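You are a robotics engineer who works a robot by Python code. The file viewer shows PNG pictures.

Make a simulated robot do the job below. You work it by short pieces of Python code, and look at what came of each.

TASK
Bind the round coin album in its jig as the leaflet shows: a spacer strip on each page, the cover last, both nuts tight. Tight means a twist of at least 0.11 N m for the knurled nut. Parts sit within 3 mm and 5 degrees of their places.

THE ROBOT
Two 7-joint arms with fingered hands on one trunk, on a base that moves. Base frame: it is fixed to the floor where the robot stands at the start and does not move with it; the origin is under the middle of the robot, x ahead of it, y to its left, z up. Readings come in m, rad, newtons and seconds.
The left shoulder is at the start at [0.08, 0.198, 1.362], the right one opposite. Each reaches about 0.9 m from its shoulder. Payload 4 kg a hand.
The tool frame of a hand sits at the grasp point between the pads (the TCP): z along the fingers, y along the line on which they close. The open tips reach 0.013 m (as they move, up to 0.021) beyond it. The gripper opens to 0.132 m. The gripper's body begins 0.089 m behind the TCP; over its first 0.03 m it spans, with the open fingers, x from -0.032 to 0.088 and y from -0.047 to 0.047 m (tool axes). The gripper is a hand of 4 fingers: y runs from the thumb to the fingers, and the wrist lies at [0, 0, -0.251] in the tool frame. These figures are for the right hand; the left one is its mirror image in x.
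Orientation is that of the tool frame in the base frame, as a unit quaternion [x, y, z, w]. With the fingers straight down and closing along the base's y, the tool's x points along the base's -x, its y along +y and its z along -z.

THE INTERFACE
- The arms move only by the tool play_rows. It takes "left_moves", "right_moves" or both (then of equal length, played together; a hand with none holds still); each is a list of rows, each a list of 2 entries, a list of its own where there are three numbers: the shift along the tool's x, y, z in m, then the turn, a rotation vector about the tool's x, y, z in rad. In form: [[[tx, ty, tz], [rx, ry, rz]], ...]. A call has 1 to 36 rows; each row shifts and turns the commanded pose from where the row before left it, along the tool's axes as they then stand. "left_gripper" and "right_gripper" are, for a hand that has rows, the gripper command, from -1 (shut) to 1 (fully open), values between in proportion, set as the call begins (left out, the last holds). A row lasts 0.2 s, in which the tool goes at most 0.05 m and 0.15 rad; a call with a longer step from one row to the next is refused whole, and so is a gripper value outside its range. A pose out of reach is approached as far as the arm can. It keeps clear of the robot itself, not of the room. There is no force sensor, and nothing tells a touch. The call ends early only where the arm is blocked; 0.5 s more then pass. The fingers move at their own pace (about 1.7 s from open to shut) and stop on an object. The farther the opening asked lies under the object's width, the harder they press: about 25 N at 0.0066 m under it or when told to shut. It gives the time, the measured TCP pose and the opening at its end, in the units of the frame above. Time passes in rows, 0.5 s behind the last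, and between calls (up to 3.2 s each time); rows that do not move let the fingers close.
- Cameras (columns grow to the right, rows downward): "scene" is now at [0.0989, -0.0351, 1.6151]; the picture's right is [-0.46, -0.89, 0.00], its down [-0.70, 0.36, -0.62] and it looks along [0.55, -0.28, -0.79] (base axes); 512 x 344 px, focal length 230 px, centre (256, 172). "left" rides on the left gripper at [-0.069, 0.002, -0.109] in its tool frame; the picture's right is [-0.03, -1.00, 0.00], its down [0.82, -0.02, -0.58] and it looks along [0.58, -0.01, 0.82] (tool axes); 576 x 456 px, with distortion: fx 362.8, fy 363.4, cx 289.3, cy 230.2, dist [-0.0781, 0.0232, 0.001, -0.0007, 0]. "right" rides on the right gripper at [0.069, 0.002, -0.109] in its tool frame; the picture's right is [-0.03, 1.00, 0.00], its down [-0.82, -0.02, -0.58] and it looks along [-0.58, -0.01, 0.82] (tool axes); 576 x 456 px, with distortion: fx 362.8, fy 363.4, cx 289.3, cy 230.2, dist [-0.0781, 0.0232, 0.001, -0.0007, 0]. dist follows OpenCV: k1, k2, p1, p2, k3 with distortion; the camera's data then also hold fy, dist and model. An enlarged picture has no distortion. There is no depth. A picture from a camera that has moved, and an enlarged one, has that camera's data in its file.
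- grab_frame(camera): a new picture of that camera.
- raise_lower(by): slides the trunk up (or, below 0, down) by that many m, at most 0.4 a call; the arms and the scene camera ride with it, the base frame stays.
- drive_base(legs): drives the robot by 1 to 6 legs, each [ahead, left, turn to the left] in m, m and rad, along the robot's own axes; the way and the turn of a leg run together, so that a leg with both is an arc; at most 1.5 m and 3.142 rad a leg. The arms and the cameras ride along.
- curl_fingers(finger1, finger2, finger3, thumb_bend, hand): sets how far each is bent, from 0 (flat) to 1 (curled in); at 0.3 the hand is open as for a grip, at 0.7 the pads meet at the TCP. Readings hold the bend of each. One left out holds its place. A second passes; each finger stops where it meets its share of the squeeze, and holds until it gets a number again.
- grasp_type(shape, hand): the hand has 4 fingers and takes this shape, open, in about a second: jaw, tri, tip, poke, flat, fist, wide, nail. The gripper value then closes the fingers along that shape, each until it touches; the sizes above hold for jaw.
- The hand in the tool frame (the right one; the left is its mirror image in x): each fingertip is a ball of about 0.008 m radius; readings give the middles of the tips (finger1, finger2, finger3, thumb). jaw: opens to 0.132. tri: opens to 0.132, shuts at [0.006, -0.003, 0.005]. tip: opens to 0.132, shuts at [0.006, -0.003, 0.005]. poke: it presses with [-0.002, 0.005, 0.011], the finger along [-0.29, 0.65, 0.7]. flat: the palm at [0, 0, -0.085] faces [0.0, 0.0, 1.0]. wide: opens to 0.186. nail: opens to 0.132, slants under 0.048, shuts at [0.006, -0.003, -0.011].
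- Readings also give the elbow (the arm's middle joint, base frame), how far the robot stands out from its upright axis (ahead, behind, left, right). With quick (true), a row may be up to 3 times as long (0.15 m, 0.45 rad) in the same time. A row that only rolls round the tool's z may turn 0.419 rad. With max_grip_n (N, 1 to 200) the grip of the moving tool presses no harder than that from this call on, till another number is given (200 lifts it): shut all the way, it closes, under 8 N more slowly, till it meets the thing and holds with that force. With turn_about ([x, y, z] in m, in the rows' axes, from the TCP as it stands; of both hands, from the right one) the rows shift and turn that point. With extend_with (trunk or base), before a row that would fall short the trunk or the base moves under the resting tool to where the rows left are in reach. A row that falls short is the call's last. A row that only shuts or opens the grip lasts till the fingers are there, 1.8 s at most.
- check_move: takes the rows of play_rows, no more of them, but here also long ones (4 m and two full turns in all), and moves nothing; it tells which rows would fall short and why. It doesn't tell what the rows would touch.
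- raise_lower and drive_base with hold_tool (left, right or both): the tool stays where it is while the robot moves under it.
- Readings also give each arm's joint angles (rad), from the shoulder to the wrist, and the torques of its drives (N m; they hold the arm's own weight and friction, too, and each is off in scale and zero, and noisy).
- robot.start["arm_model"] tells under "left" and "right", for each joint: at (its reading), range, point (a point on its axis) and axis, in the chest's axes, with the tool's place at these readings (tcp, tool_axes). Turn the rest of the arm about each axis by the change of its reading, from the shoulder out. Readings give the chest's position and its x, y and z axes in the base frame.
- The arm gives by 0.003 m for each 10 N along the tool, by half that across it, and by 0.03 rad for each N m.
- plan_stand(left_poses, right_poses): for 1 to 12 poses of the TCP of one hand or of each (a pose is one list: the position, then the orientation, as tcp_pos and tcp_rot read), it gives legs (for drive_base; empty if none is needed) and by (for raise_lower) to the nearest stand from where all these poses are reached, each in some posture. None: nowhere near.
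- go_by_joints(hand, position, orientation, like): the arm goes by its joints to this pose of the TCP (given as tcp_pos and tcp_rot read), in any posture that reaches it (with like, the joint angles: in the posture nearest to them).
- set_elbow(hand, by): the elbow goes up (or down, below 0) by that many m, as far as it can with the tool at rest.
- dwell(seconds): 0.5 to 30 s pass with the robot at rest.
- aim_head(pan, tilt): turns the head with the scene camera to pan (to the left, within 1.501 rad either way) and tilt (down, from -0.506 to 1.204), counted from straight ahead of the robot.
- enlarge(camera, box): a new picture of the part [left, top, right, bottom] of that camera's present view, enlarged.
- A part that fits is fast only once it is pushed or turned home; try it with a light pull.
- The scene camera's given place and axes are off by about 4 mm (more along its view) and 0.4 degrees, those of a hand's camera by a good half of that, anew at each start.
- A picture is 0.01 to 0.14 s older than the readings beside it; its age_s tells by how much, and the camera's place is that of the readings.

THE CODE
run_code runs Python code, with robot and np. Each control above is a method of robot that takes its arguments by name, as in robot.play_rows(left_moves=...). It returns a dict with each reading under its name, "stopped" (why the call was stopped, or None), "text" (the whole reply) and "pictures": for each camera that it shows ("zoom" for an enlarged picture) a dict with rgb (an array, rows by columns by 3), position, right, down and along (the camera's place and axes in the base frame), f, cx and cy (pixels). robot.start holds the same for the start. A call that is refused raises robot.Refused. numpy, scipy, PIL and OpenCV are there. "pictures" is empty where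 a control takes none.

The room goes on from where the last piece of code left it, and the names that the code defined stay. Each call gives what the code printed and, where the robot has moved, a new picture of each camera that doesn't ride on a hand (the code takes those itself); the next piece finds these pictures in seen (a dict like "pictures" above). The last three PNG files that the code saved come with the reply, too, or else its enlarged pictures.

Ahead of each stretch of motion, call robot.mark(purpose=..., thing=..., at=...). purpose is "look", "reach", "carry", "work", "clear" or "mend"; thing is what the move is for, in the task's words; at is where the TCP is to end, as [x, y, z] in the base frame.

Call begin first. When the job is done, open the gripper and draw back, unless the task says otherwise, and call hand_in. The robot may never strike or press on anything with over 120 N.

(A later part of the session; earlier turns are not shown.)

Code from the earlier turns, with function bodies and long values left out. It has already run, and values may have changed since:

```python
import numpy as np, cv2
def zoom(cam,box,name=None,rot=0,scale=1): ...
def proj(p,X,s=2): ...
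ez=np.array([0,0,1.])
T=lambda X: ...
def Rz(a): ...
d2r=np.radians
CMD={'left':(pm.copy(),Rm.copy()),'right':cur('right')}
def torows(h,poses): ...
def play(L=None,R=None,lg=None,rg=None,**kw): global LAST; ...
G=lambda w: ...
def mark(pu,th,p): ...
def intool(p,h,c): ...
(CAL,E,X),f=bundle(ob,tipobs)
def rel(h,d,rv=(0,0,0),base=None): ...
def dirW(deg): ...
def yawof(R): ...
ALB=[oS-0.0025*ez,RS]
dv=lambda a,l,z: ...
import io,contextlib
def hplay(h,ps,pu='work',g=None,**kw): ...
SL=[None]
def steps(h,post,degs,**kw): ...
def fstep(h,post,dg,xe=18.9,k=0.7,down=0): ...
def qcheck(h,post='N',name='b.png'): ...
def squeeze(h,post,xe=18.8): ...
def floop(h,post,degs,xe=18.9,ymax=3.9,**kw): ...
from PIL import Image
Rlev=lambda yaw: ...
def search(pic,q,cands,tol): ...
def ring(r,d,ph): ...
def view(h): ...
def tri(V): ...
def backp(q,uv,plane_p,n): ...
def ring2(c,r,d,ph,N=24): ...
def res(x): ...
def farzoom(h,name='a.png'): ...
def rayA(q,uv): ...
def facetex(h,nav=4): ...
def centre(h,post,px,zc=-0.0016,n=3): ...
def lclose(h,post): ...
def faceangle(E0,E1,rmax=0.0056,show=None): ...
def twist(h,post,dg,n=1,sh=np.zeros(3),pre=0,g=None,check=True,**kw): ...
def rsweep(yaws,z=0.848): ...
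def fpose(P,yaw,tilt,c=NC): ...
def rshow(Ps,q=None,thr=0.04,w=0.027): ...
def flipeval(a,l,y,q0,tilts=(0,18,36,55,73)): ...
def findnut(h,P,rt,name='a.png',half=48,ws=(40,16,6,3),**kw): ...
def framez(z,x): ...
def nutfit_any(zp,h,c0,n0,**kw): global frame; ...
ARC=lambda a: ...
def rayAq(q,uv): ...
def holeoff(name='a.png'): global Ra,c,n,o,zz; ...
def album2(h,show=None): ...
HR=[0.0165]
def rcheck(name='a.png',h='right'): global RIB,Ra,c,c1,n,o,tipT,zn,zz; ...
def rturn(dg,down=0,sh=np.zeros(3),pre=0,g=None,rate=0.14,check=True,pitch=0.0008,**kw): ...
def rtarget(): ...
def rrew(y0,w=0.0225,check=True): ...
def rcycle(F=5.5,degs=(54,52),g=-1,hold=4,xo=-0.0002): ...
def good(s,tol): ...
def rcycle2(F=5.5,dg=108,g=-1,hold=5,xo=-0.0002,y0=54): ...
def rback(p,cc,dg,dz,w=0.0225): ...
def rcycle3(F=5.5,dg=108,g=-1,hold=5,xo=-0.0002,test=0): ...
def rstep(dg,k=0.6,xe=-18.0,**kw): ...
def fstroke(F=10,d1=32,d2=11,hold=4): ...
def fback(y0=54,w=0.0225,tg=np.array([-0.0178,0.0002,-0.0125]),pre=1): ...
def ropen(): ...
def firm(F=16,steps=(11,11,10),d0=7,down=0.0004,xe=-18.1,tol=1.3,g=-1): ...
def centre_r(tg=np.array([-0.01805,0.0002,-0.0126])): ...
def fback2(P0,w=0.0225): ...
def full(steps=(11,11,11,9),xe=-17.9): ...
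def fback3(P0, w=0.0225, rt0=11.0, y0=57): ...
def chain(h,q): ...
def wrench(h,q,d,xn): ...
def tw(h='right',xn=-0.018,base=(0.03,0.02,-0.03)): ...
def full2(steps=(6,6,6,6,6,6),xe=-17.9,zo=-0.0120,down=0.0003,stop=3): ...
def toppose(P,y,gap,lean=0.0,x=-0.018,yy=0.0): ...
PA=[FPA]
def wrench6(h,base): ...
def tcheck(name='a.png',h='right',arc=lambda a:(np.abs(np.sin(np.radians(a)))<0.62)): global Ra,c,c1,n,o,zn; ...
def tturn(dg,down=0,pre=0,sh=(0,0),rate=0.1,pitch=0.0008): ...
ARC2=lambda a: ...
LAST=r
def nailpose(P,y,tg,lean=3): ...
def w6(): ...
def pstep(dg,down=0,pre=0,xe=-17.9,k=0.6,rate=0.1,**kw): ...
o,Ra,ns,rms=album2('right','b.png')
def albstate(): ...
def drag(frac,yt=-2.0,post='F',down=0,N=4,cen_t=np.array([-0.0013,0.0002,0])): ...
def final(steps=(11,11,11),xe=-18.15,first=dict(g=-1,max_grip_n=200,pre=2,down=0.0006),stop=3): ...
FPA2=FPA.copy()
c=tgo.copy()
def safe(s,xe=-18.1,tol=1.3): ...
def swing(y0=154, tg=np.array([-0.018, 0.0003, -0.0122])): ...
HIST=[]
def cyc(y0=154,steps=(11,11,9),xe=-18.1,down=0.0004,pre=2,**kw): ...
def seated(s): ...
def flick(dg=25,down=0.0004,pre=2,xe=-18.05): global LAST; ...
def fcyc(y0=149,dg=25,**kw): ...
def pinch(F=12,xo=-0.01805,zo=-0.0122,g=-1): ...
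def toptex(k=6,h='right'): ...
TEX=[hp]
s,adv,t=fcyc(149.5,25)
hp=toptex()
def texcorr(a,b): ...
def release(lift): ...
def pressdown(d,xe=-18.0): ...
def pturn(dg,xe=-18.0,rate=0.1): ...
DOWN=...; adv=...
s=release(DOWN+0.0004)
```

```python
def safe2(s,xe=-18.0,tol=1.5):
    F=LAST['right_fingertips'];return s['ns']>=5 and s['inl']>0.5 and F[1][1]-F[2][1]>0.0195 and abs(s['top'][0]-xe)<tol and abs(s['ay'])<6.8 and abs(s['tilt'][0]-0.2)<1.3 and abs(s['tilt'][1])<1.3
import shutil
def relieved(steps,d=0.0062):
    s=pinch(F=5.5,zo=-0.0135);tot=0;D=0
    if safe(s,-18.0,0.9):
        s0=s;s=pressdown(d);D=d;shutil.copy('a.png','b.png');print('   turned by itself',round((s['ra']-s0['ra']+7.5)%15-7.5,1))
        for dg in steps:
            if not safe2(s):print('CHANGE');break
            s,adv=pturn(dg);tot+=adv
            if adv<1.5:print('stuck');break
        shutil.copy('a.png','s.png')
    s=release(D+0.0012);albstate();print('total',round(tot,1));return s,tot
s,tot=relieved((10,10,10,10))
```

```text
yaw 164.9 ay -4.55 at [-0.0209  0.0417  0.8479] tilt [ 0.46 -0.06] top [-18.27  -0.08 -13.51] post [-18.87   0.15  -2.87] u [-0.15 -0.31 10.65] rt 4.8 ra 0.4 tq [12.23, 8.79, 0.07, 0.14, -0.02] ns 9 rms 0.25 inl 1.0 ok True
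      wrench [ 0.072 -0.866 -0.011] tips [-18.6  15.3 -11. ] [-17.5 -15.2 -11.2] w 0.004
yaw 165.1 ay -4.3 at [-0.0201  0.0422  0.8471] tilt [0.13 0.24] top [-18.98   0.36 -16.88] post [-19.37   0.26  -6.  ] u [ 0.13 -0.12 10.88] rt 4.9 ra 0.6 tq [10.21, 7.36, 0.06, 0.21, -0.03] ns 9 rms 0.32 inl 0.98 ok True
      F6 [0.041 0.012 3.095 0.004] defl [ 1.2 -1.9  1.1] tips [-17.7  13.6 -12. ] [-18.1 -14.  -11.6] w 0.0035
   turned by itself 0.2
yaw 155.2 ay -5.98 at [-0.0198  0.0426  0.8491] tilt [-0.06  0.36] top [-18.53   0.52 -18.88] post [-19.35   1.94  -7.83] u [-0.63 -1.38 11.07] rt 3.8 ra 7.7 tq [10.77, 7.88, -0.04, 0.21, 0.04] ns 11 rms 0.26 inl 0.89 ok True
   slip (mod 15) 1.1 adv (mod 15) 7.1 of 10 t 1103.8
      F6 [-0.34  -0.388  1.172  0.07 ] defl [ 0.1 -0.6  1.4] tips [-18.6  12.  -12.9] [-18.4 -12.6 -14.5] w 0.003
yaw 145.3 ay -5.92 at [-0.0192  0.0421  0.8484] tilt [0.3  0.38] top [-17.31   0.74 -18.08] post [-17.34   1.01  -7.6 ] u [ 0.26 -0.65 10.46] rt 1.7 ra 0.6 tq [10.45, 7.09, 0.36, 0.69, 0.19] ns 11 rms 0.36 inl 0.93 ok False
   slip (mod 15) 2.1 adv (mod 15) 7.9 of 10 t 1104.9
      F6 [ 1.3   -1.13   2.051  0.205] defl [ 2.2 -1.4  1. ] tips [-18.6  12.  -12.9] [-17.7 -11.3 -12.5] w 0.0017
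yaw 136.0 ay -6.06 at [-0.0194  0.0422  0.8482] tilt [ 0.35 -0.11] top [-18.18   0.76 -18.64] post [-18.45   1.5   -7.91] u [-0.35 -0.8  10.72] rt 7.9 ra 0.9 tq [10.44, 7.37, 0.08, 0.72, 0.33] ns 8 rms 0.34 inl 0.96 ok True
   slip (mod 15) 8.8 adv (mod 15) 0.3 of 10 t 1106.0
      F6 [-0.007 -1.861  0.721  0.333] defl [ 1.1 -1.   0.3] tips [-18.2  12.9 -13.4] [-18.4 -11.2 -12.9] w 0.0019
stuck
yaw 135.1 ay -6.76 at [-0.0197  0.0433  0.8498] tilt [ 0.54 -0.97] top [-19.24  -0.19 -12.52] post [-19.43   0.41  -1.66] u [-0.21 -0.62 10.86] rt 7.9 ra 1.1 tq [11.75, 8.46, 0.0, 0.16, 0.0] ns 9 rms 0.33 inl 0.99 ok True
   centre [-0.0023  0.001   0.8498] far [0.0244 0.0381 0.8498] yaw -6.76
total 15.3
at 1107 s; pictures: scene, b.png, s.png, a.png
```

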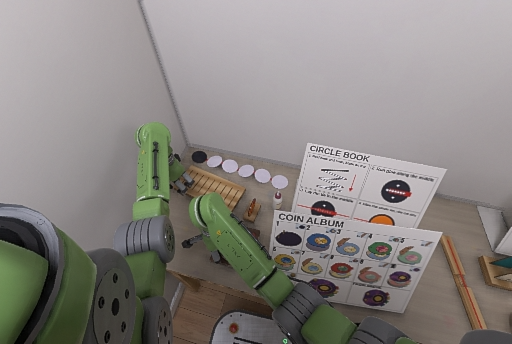

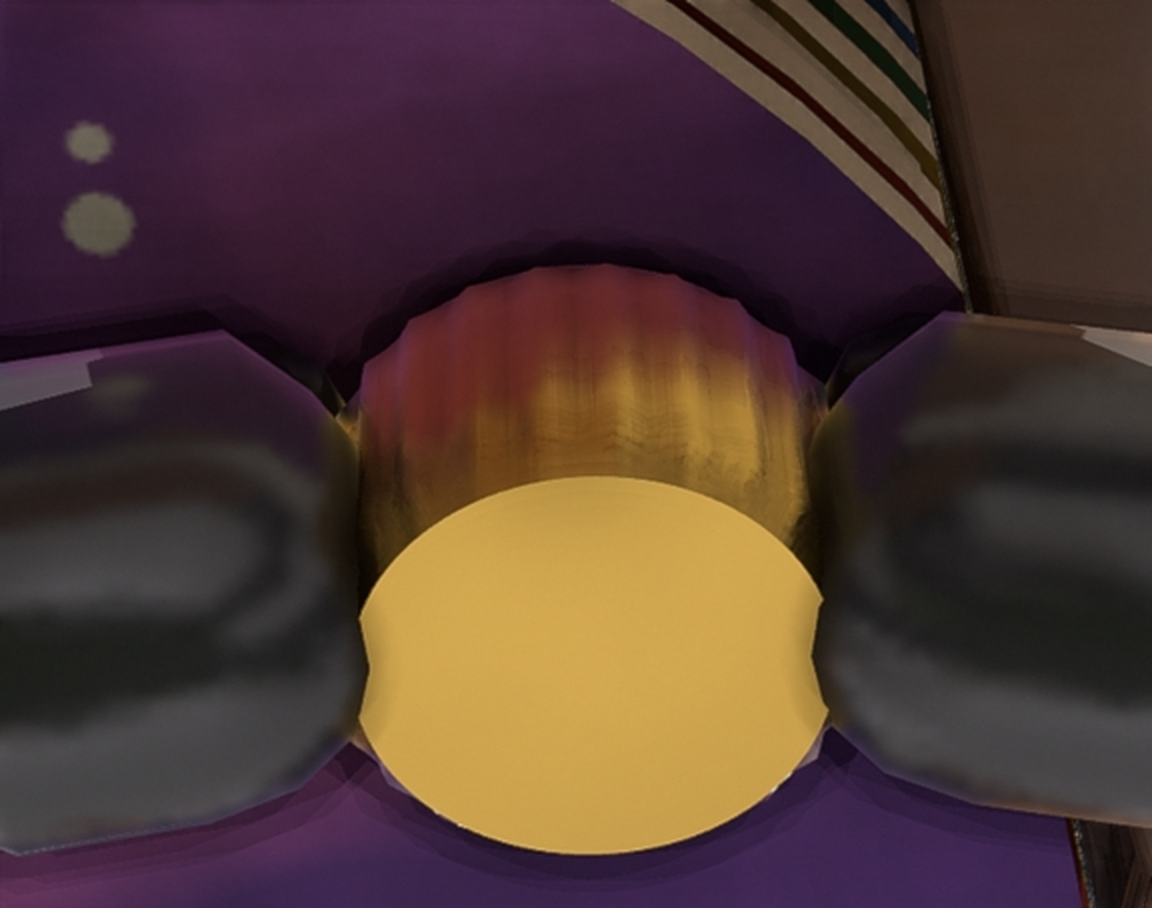

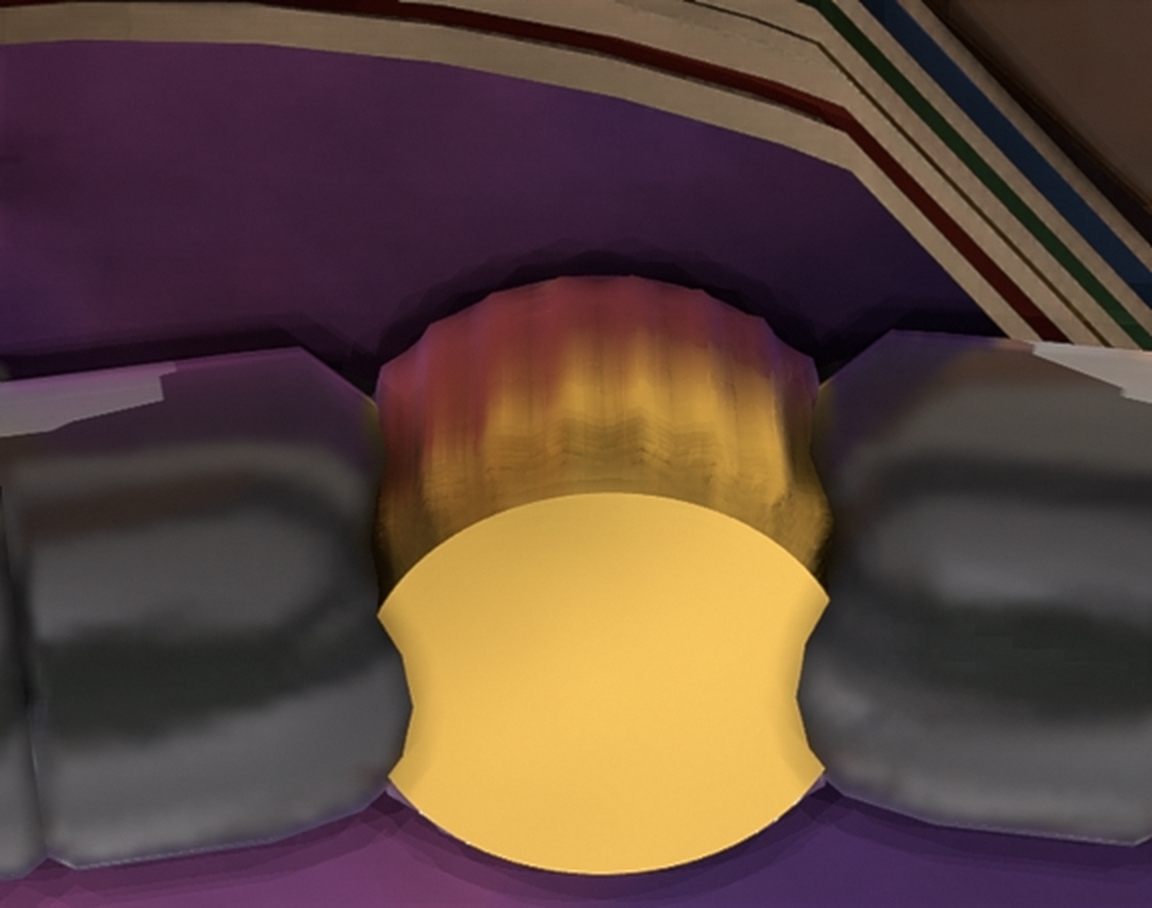

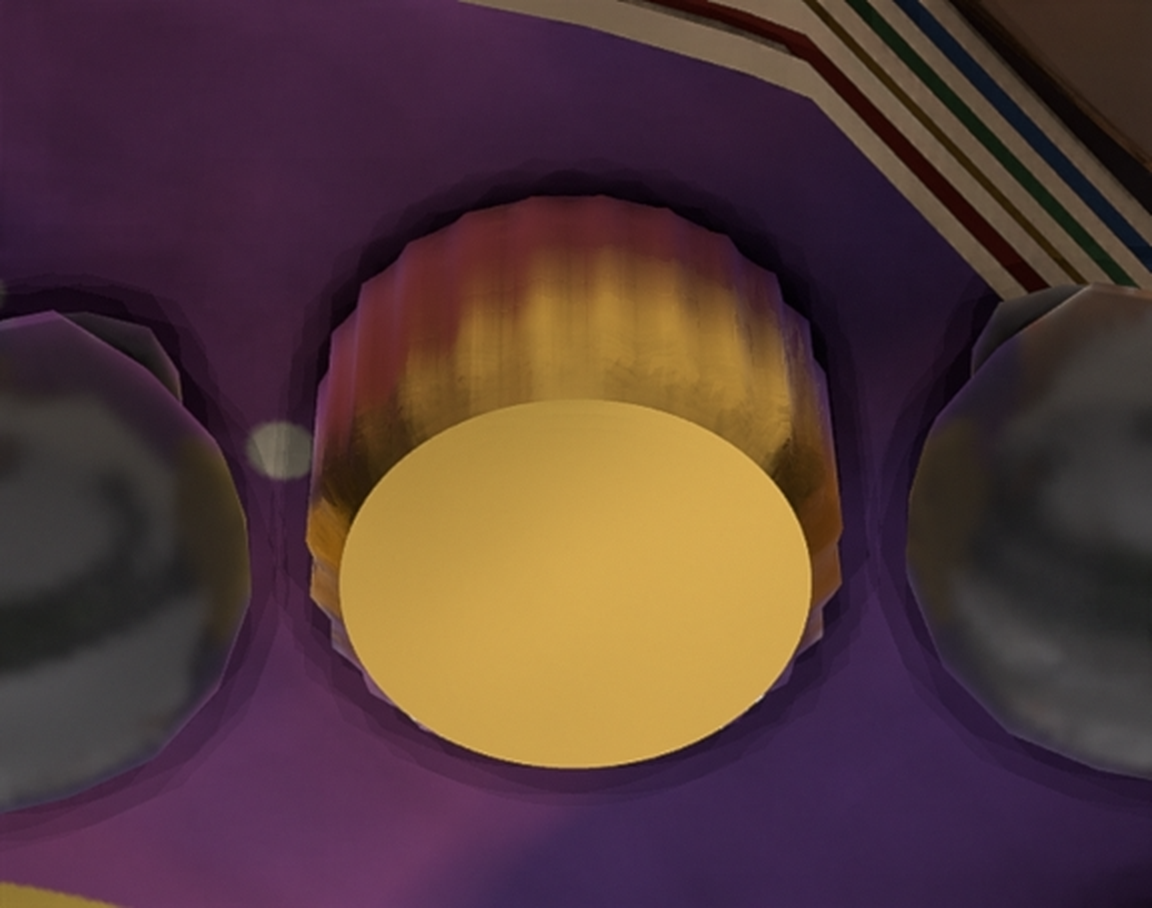

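```python
e=c-np.array([-0.0181,0.0003,-0.0124]);e=np.where(np.abs(e)>0.00035,0.8*e,0)
hplay('right',[rel('right',list(e))]*5,'mend',-1,max_grip_n=5.5);s=rcheck()
if s['ok'] and abs(s['top'][0]+18.1)<1.3:
    s=drag(1.0,yt=-3.0,post='N',down=0.0018,N=3,cen_t=np.array([-0.0016,0.0002,0]));w6()
```

```text
yaw 135.1 ay -6.63 at [-0.0192  0.043   0.8492] tilt [ 0.49 -0.95] top [-18.63  -0.16 -13.13] post [-18.9    0.47  -2.24] u [-0.29 -0.6  10.88] rt 7.7 ra 1.0 tq [11.78, 8.39, -0.04, 0.2, -0.03] ns 9 rms 0.22 inl 0.99 ok True
   centre [-0.0018  0.0007  0.8492] far [0.0249 0.0379 0.8492] yaw -6.63
yaw 138.4 ay -4.4 at [-0.0214  0.0418  0.8471] tilt [ 0.27 -0.21] top [-18.25   0.4  -13.2 ] post [-18.76   1.04  -2.3 ] u [-0.39 -0.55 10.9 ] rt 8.7 ra 0.9 tq [10.81, 8.4, -0.16, 0.45, -0.01] ns 9 rms 0.32 inl 0.99 ok True
   centre [-0.0023  0.0003  0.8471] far [0.0229 0.0384 0.8471] yaw -4.4
      F6 [-1.074 -2.337 -0.86  -0.019] defl [-0.1 -1.7 -0.7] tips [-17.8  14.5 -11.6] [-18.5 -14.6 -11.2] w 0.0044
at 1111 s; pictures: scene, a.png
```

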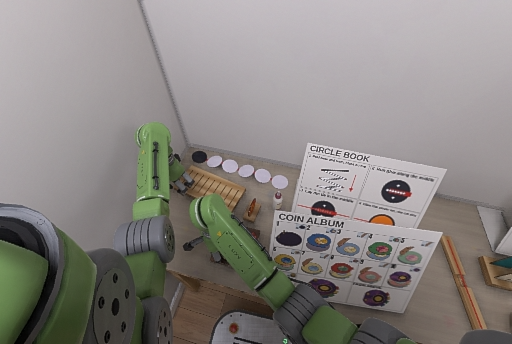

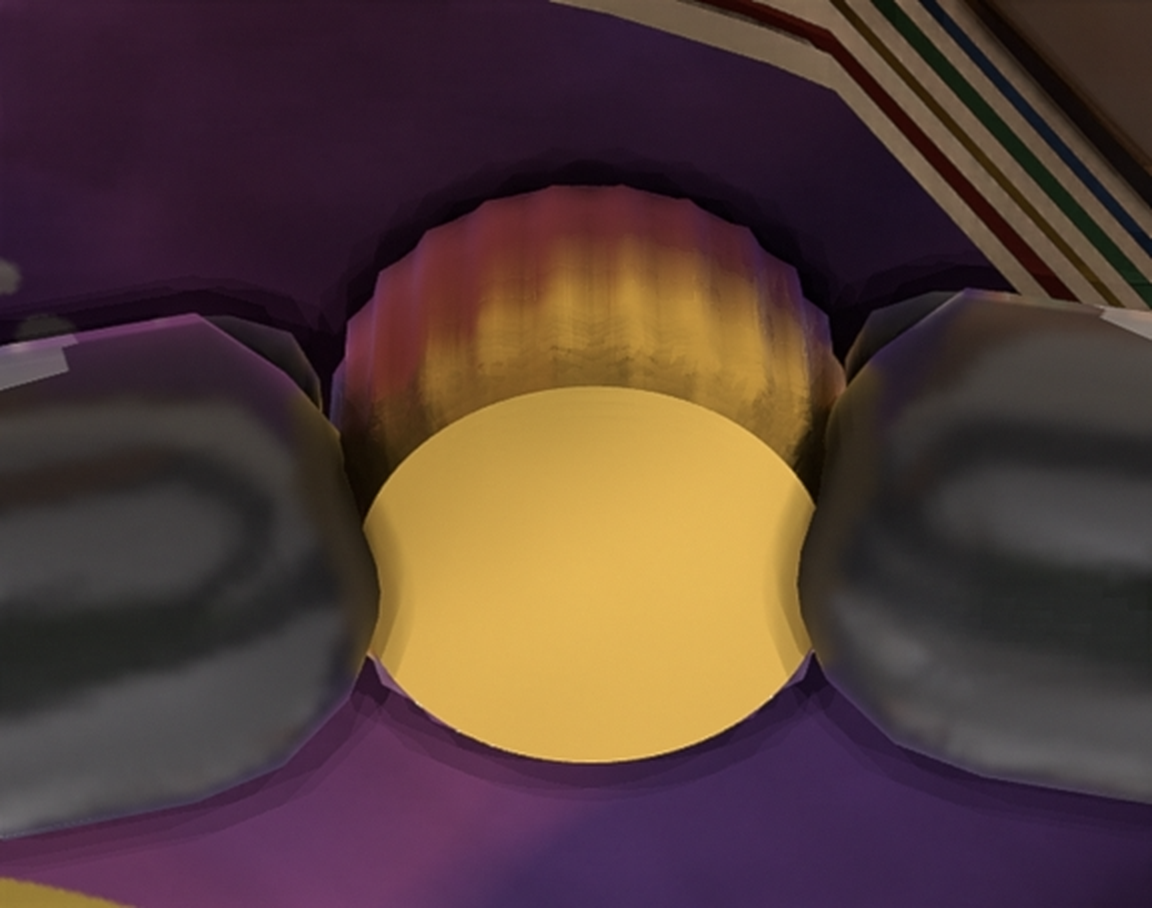

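```python
tw.__defaults__=('right',-0.018,(0.05,0.15,-0.035))
s,tot,tq=final((8.5,8.5),xe=-18.1,first=dict(g=-1,max_grip_n=200,pre=3,down=0.0002),stop=4)
```

```text
yaw 130.1 ay -4.33 at [-0.0201  0.0421  0.8483] tilt [ 0.35 -0.42] top [-17.69   0.17 -13.7 ] post [-17.87   0.83  -3.02] u [-0.22 -0.78 10.68] rt 0.6 ra 1.2 tq [11.16, 8.52, -0.18, 0.32, 0.1] ns 9 rms 0.19 inl 0.93 ok True
   slip (mod 15) 8.1 adv (mod 15) 0.3 of 8.5 t 1112.0
      wrench [-1.318 -1.194  0.114] tips [-18.3  13.7 -11.2] [-17.8 -14.  -12. ] w 0.003
yaw 121.8 ay -4.15 at [-0.0204  0.0415  0.8474] tilt [ 0.14 -0.06] top [-17.77   0.36 -13.72] post [-17.82   1.1   -3.02] u [-0.31 -0.92 10.68] rt 7.0 ra 1.1 tq [10.68, 8.04, 0.01, 0.4, 0.05] ns 12 rms 0.2 inl 0.91 ok True
   slip (mod 15) 8.6 adv (mod 15) -0.1 of 8.5 t 1112.7
      wrench [-0.772 -1.284  0.062] tips [-18.3  13.7 -11.2] [-17.8 -14.  -12. ] w 0.003
yaw 121.8 ay -3.95 at [-0.0203  0.0417  0.8474] tilt [0.07 0.11] top [-17.41   0.9  -13.44] post [-17.49   1.66  -2.75] u [-0.34 -0.93 10.68] rt 6.7 ra 1.0 tq [11.5, 8.52, 0.06, 0.07, -0.02] ns 13 rms 0.22 inl 0.92 ok True
total 0.2 [0.114, 0.062]
   centre [-0.0009  0.0002  0.8474] far [0.024  0.0386 0.8474] yaw -3.95
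at 1114 s; pictures: scene, a.png
```

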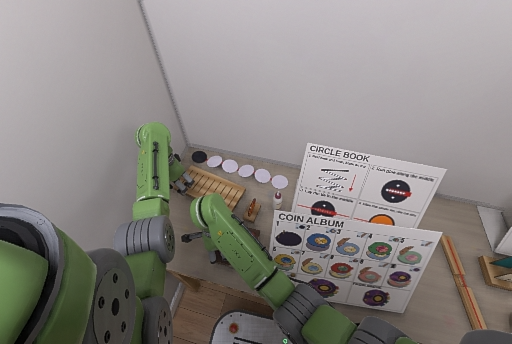

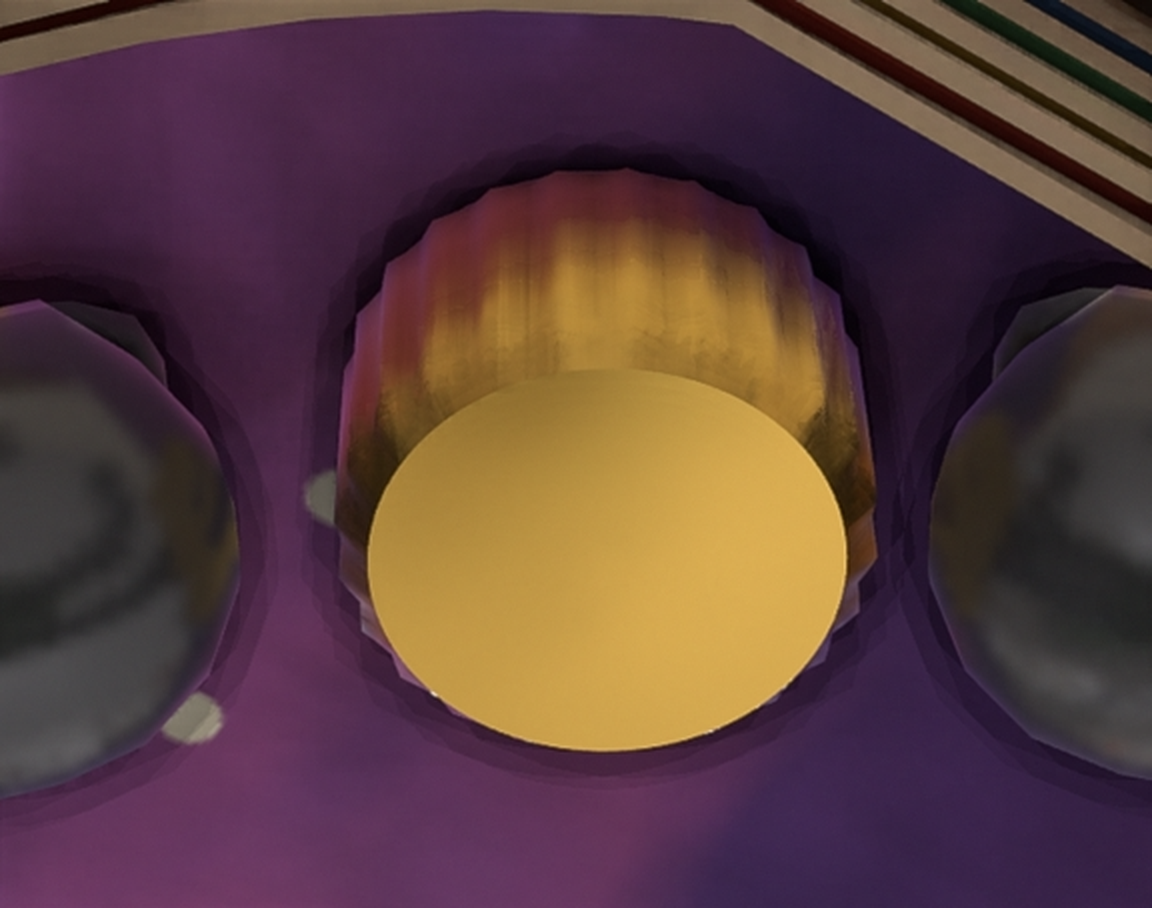

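```python
C,Rc=CMD['right'];Pc1=C+Rc@c;ct2=o+Ra@np.array([0.0441,-0.0002,0.011]);Pc2=C+Rc@ct2;print(T(Pc1),T(Pc2))
y0=yawof(Rc)-360;yE=50;hi=np.array([-0.018,0,0.0035])
ps=[nailpose(Pc1,y0+2,[c[0],0.0007,-0.005]),nailpose(Pc1,y0+12,hi)]
N=15
for k in range(1,N+1):
    f=k/N;ps.append(nailpose(Pc1+(Pc2-Pc1)*np.clip((f-0.1)/0.85,0,1)+0.003*np.sin(np.pi*f)*ez,y0+12+(yE-y0-12)*f,hi))
chk=robot.check_move(right_moves=torows('right',ps));print(chk['text'][:200])
r=hplay('right',ps,'reach',quick=True);print(r['right_joint angles'],r['right_joint torques'])
FPA=FPA2.copy();PA[0]=FPA;TQ0=np.array([0.3,9.8,13.7,8.6,0.03,0.03,-0.035]);s=tcheck(arc=ARC);albstate()
```

```text
[-0.0219  0.0408  0.8588] [0.0214 0.0387 0.8591]
every row is in reach
right fingertips at the last pose, as now bent (base frame): [[0.669, -0.027, 0.875], [0.639, -0.046, 0.873], [0.619, -0.013, 0.872], [0.65, 0.006, 0.876]]
[-0.88, 0.138, 0.709, 0.852, 2.473, 2.011, -2.18] [0.41, 9.24, 14.15, 9.18, 0.08, -0.05, 0.04]
yaw 49.8 ay -3.3 at [-0.0204  0.0413  0.8471] tilt [0.06 0.3 ] top [-17.4    0.44   4.07] u [-0.41 -0.2  10.99] rt 2.6 amp 0.098 ra 9.4 ns 12 inl 0.9
    tq [0.41, 9.24, 14.15, 9.18, 0.08, -0.05, 0.04] wrench [ 0.711 -0.211  0.18   0.071] defl [-0.8 -1.3 -0.5] tips [-17.6  21.  -10.7] [-18.2 -19.1 -10.8] t 1117.6
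   centre [-0.0005  0.0001  0.8471] far [0.024  0.0388 0.8471] yaw -3.3
at 1118 s; pictures: scene, a.png
```

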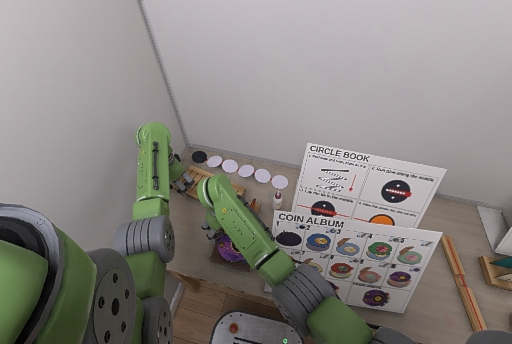

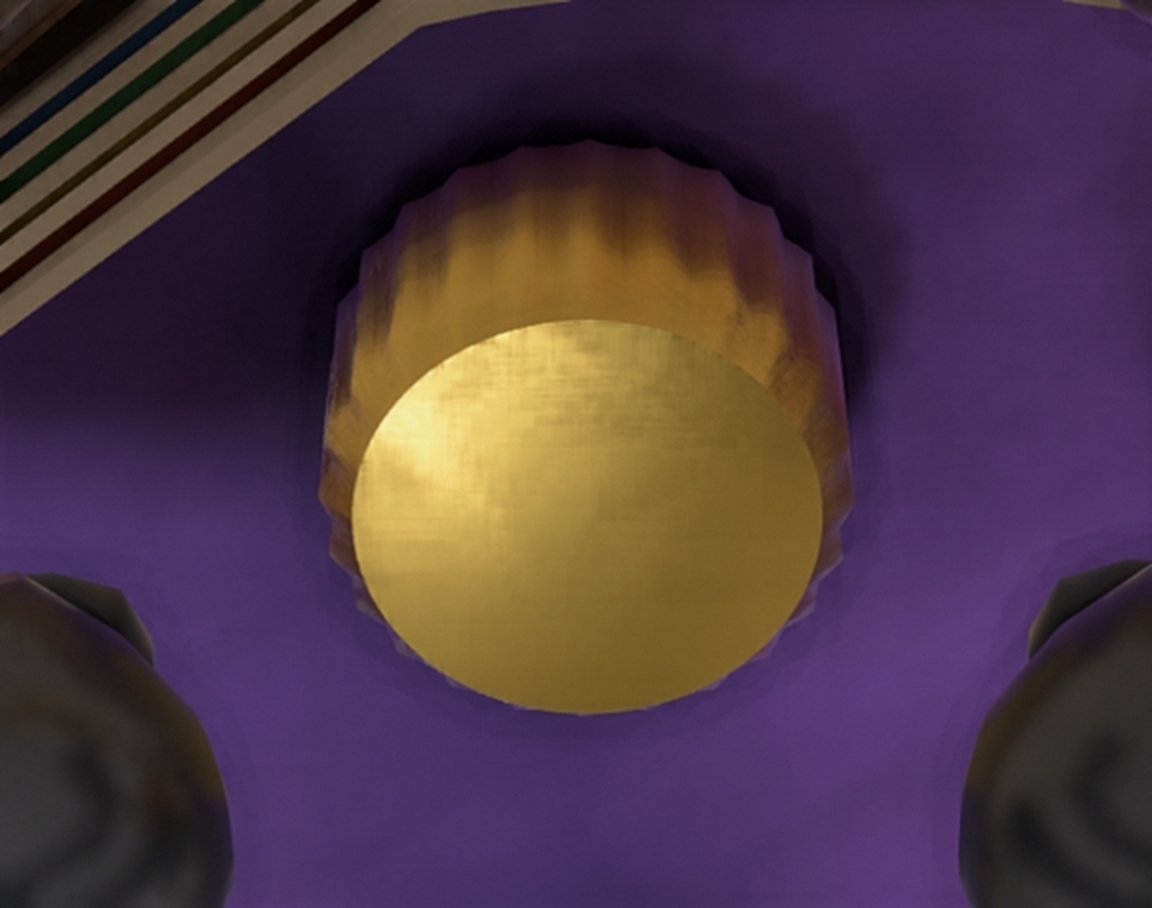

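```python
C,Rc=CMD['right'];Pc2=C+Rc@c;y0=yawof(Rc);tgo=np.array([-0.0180,0.0002,-0.0125]);c0=c.copy()
ps=[nailpose(Pc2,y0+(54-y0)*f,c0+(tgo-c0)*g_) for f,g_ in ((0.4,0.3),(0.8,0.65),(1,0.9),(1,1))]
hplay('right',ps,'reach');HR[0]=0.011;c=tgo.copy();s=rcheck()
tw.__defaults__=('right',-0.018,(0.03,0.02,-0.03))
def safe(s,xe=-18.1,tol=1.3):return s['ok'] and abs(s['top'][0]-xe)<tol and abs(s['ay'])<6.8 and abs(s['tilt'][0]-0.1)<1.2 and abs(s['tilt'][1]-0.4)<1.2
s=pinch(F=12,xo=-0.0182,zo=-0.0127)
if safe(s,-18.2,0.9):s,tot,tq=final((10,10,10,8),xe=-18.2,first=dict(g=-1,max_grip_n=200,pre=3,down=0.0003),stop=3)
else:s=ropen()
```

```text
yaw 54.0 ay -3.82 at [-0.0211  0.0415  0.8467] tilt [0.18 0.35] top [-18.39   0.38 -10.86] post [-18.68   0.77   0.12] u [-0.47 -0.19 10.97] rt 7.6 ra 9.7 tq [14.19, 9.25, 0.04, -0.05, 0.01] ns 12 rms 0.2 inl 0.82 ok True
yaw 53.9 ay -3.89 at [-0.0208  0.0407  0.8473] tilt [0.14 0.41] top [-17.89   0.25 -13.22] post [-18.21   0.59  -2.16] u [-0.41 -0.2  11.07] rt 7.4 ra 9.5 tq [13.54, 8.72, -0.13, -0.03, -0.06] ns 12 rms 0.24 inl 0.89 ok True
      wrench [-0.289  0.665 -0.018] tips [-17.4  16.8 -10.3] [-17.7 -15.9 -10.8] w 0.0071
yaw 44.1 ay -5.16 at [-0.0212  0.043   0.8471] tilt [-0.02  0.38] top [-17.73   0.33 -14.35] post [-18.01   0.69  -3.28] u [-0.46 -0.16 11.07] rt 14.2 ra 9.9 tq [14.08, 8.74, 0.11, 0.43, 0.02] ns 10 rms 0.17 inl 0.9 ok True
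   slip (mod 15) 8.2 adv (mod 15) 0.4 of 10 t 1121.1
      wrench [-2.074 -0.015  0.05 ] tips [-18.9  13.7 -11.8] [-18.2 -14.2 -12.4] w 0.0035
yaw 34.0 ay -5.94 at [-0.0195  0.0431  0.8464] tilt [0.18 0.35] top [-16.63   0.39 -14.43] post [-16.76   0.78  -3.49] u [-0.58 -0.13 10.93] rt 5.9 ra 10.9 tq [15.22, 9.6, 0.24, 0.02, 0.1] ns 7 rms 0.27 inl 0.92 ok True
   slip (mod 15) 8.3 adv (mod 15) 1.0 of 10 t 1121.7
      wrench [ 0.706 -1.185  0.109] tips [-18.9  13.7 -11.8] [-18.2 -14.2 -12.4] w 0.0036
CHANGE
yaw 33.9 ay -4.31 at [-0.0192  0.0425  0.8481] tilt [-0.04  0.82] top [-17.78   0.74 -13.96] post [-17.75   1.29  -3.24] u [-0.76 -0.13 10.71] rt 4.9 ra 11.6 tq [13.2, 8.57, -0.02, -0.01, -0.07] ns 7 rms 0.21 inl 0.94 ok True
total 1.4 [0.05, 0.109]
   centre [-0.      0.0009  0.8481] far [0.0251 0.0391 0.8481] yaw -4.31
at 1123 s; pictures: scene, a.png
```

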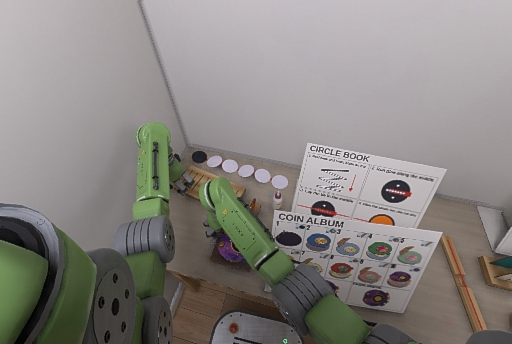

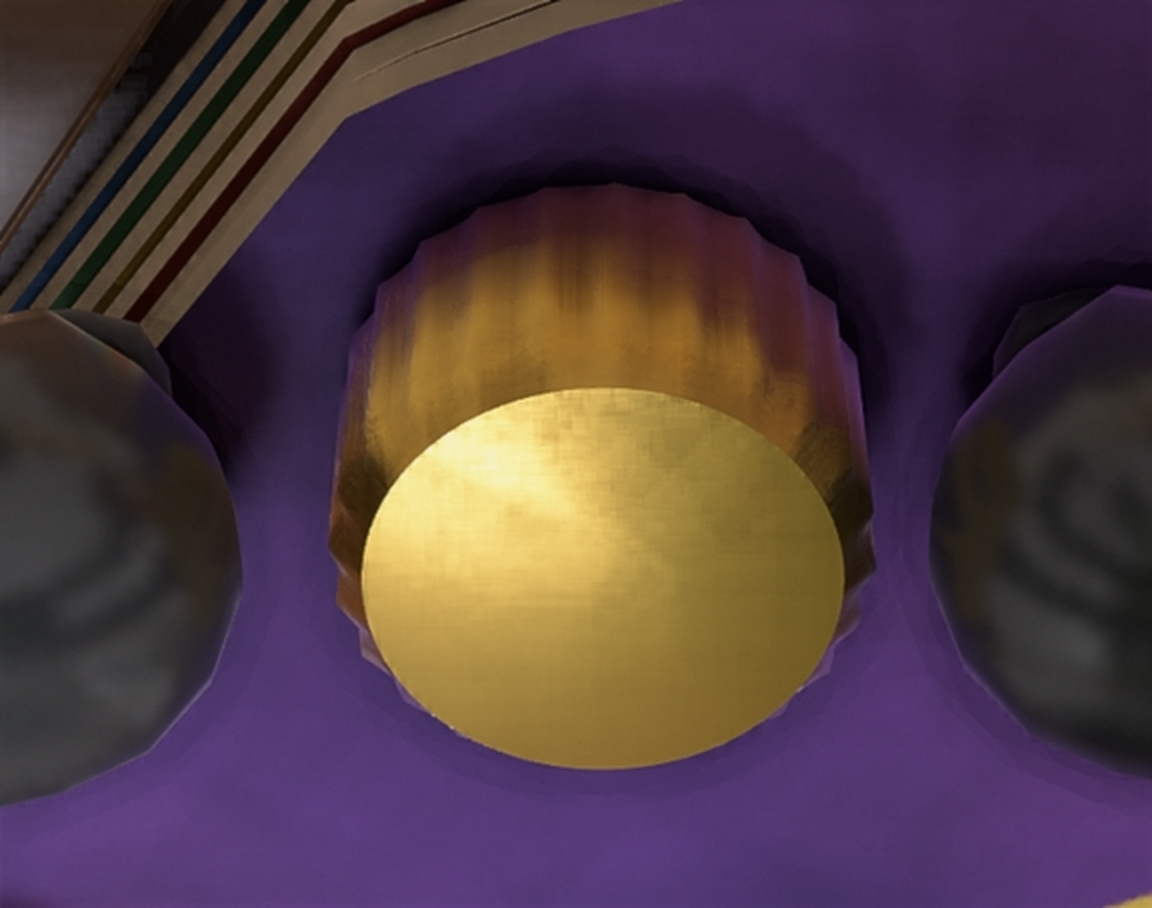

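```python
s=swing(47,np.array([-0.0184,0.0005,-0.0128]));s=pinch(F=12,xo=-0.0184,zo=-0.0127)
if safe(s,-18.3,0.9):s,tot,tq=final((10,10,10),xe=-18.3,first=dict(g=-1,max_grip_n=200,pre=3,down=0.0002),stop=4)
else:s=ropen()
```

```text
yaw 47.0 ay -4.4 at [-0.0211  0.0406  0.8466] tilt [0.08 0.39] top [-19.24   1.25 -12.63] post [-19.63   1.81  -1.6 ] u [-0.59  0.09 11.04] rt 2.6 ra 11.1 tq [13.67, 9.28, 0.09, -0.11, 0.02] ns 11 rms 0.21 inl 0.9 ok True
yaw 46.9 ay -4.44 at [-0.0212  0.0414  0.8473] tilt [0.04 0.51] top [-18.59   0.58 -13.43] post [-18.97   1.18  -2.28] u [-0.62  0.08 11.16] rt 2.5 ra 11.1 tq [13.77, 8.68, -0.02, -0.01, 0.01] ns 11 rms 0.21 inl 0.94 ok True
      wrench [0.17  0.186 0.043] tips [-17.8  17.1 -10. ] [-18.9 -16.1 -11.4] w 0.0084
yaw 37.2 ay -6.25 at [-0.0191  0.0425  0.8467] tilt [0.1  0.37] top [-18.06   0.17 -14.42] post [-18.32   0.81  -3.34] u [-0.66  0.04 11.08] rt 10.3 ra 11.8 tq [14.38, 8.93, 0.24, 0.14, 0.04] ns 9 rms 0.22 inl 0.93 ok True
   slip (mod 15) 7.2 adv (mod 15) 0.7 of 10 t 1126.3
      wrench [-0.103 -0.887  0.054] tips [-17.4  13.9 -12.1] [-17.6 -13.8 -11.7] w 0.0037
yaw 27.1 ay -5.4 at [-0.0189  0.0423  0.8473] tilt [0.21 0.34] top [-18.05   0.26 -13.73] post [-17.67   0.8   -2.68] u [-1.14 -0.24 11.01] rt 0.8 ra 13.2 tq [14.55, 9.61, -0.09, -0.16, 0.04] ns 7 rms 0.28 inl 0.93 ok True
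   slip (mod 15) 9.5 adv (mod 15) 1.4 of 10 t 1127.0
      wrench [1.045 0.041 0.071] tips [-17.4  13.9 -12.1] [-17.6 -13.8 -11.7] w 0.0037
yaw 16.9 ay -5.91 at [-0.0184  0.0419  0.8473] tilt [0.09 0.31] top [-17.81   0.22 -14.17] post [-17.8    0.81  -3.23] u [-0.77  0.15 10.93] rt 7.3 ra 14.4 tq [13.89, 8.48, -0.27, 0.1, 0.12] ns 10 rms 0.22 inl 0.91 ok True
   slip (mod 15) 8.5 adv (mod 15) 1.2 of 10 t 1127.7
      wrench [-0.061  1.55   0.178] tips [-17.4  13.9 -12.1] [-17.6 -13.8 -11.7] w 0.0037
yaw 16.8 ay -5.33 at [-0.0187  0.0415  0.8472] tilt [0.08 0.39] top [-18.09  -0.24 -13.82] post [-18.15   0.33  -2.85] u [-0.71  0.17 10.97] rt 7.5 ra 0.3 tq [13.47, 8.75, -0.03, 0.01, -0.03] ns 11 rms 0.32 inl 0.97 ok True
total 3.3 [0.054, 0.071, 0.178]
   centre [-0.0003 -0.0004  0.8472] far [0.0255 0.0374 0.8472] yaw -5.33
at 1129 s; pictures: scene, a.png
```

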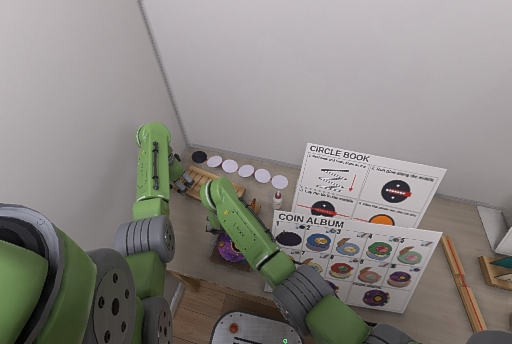

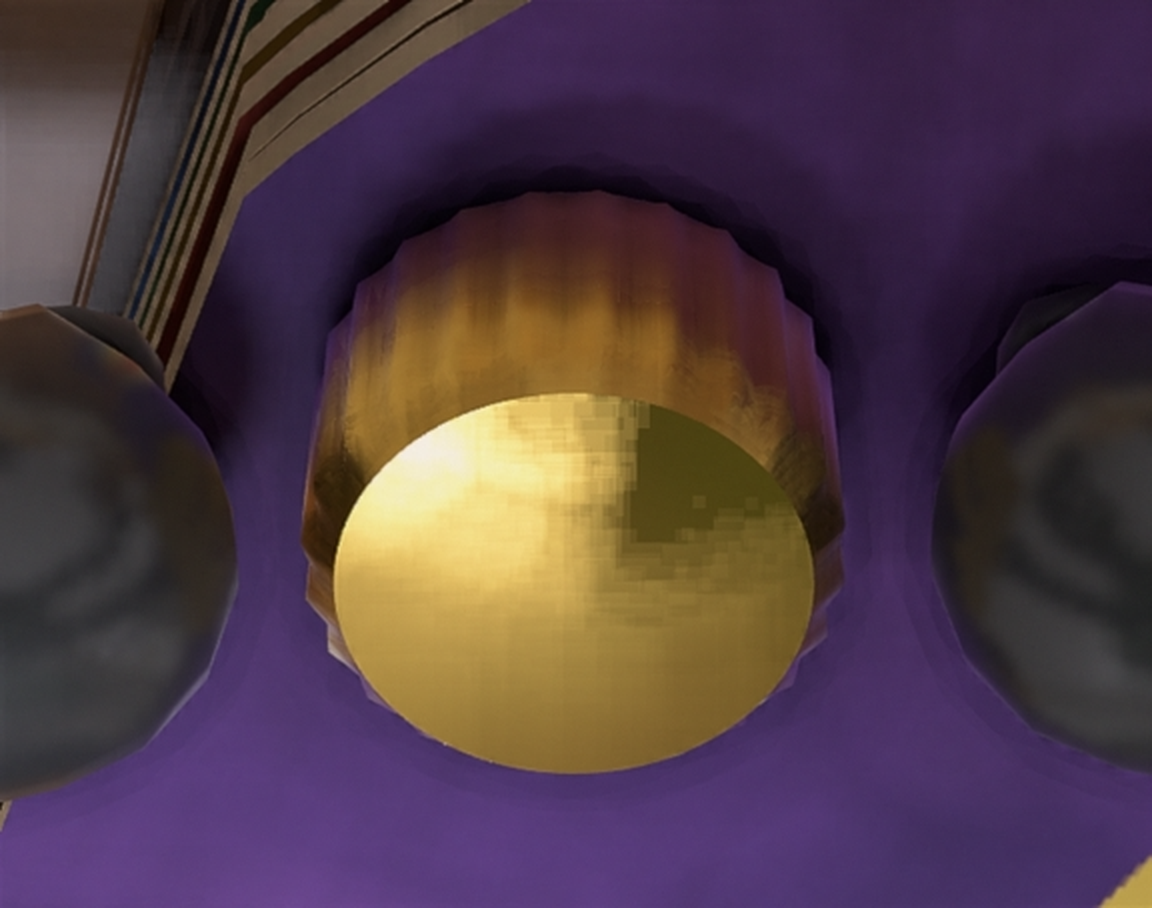

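```python
def drag(frac,yt=-2.0,post='F',down=0,N=4,cen_t=np.array([-0.0013,0.0002,0]),pu='carry'):
    cen,far,yaw=albstate();loc=np.array([0.0222 if post=='F' else -0.0222,0.040,0]);now=cen+Rz(d2r(yaw))@loc;tgt=cen_t+Rz(d2r(yt))@loc;d=(tgt-now)*frac;dy=(yt-yaw)*frac
    C,Rc=CMD['right'];cc=C+Rc@c;D=dv(d[0],d[1],0)
    ps=[(cc+Rz(d2r(dy)*k/N)@(C-cc)+D*k/N-down*ez*k/N,Rz(d2r(dy)*k/N)@Rc) for k in range(1,N+1)]
    mark(pu,'coin album',ps[-1][0])
    with contextlib.redirect_stdout(io.StringIO()):play(R=ps)
    ALB[0]=cc+Rz(d2r(dy))@(ALB[0]-cc)+D;ALB[1]=Rz(d2r(dy))@ALB[1];s=rcheck();albstate();return s
hplay('right',[rel('right',[0.0003,-0.0003,-0.0009])]*5,'reach',-1,max_grip_n=5.5);s=rcheck();cen,far,yaw=albstate()
if s['ok'] and abs(s['top'][0]+18.1)<1.3:
    s=drag(1.0,yt=-0.5,post='F',down=0.0004,N=3,cen_t=np.array([cen[0]-0.0003,cen[1],0]));w6()
```

```text
yaw 16.8 ay -5.25 at [-0.0187  0.0409  0.8468] tilt [-0.17  0.48] top [-18.05   0.55 -13.09] post [-18.25   1.1   -2.04] u [-0.54  0.18 11.05] rt 7.4 ra 0.3 tq [14.12, 9.13, -0.07, -0.04, -0.01] ns 10 rms 0.22 inl 0.96 ok True
   centre [-0.0003 -0.001   0.8468] far [0.0255 0.0368 0.8468] yaw -5.25
   centre [-0.0003 -0.001   0.8468] far [0.0255 0.0368 0.8468] yaw -5.25
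yaw 21.5 ay -2.85 at [-0.022   0.0419  0.8466] tilt [-0.01  0.48] top [-17.96   0.67 -12.91] post [-18.06   1.24  -1.86] u [-0.68  0.17 11.04] rt 9.5 ra 0.1 tq [13.94, 9.09, 0.08, 0.22, -0.07] ns 10 rms 0.17 inl 0.92 ok True
   centre [-0.0018  0.0009  0.8466] far [0.0224 0.0397 0.8466] yaw -2.85
      F6 [-0.895  0.252 -1.163 -0.033] defl [-1.7 -1.  -0.9] tips [-18.8  14.7 -11. ] [-18.  -13.9 -10.2] w 0.0047
at 1132 s; pictures: scene, a.png
```

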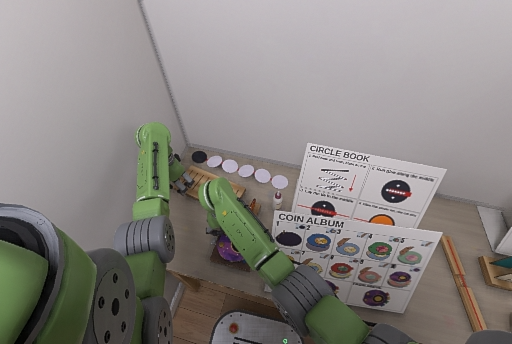

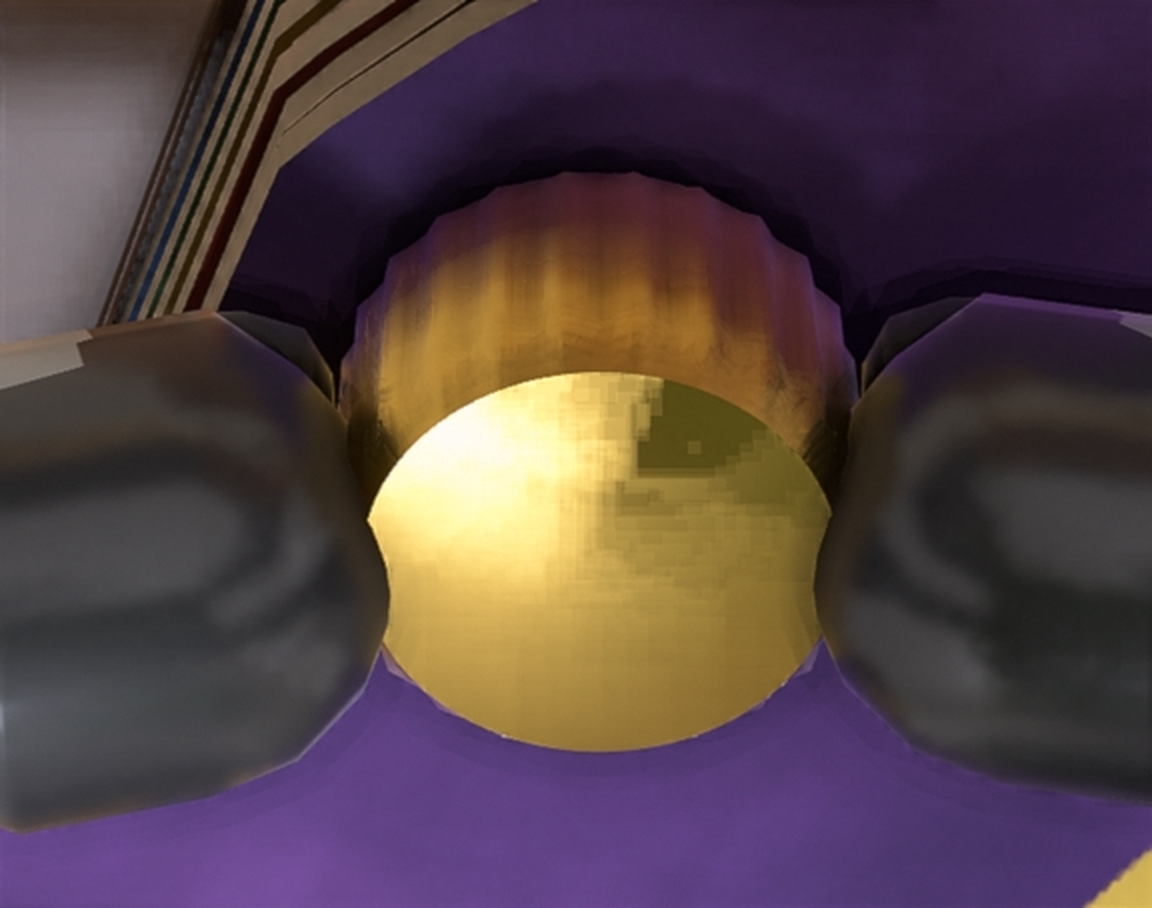

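```python
s=drag(1.0,yt=-0.3,post='F',down=0.0003,N=2,cen_t=np.array([-0.0017,0.0005,0]));w6()
```

```text
centre [-0.0018  0.0009  0.8466] far [0.0224 0.0397 0.8466] yaw -2.85
yaw 24.3 ay -0.27 at [-0.0231  0.0409  0.8467] tilt [-0.19  0.39] top [-17.58   0.78 -12.97] post [-17.62   1.27  -2.05] u [-0.65  0.09 10.92] rt 9.8 ra 0.2 tq [13.68, 8.65, 0.16, 0.29, -0.02] ns 11 rms 0.2 inl 0.89 ok True
   centre [-0.0011  0.0008  0.8467] far [0.0213 0.0407 0.8467] yaw -0.27
      F6 [-1.096  0.145 -0.814  0.019] defl [-1.8 -0.9 -0.6] tips [-18.8  14.7 -11. ] [-18.  -13.9 -10.2] w 0.0047
at 1133 s; pictures: scene, a.png
```

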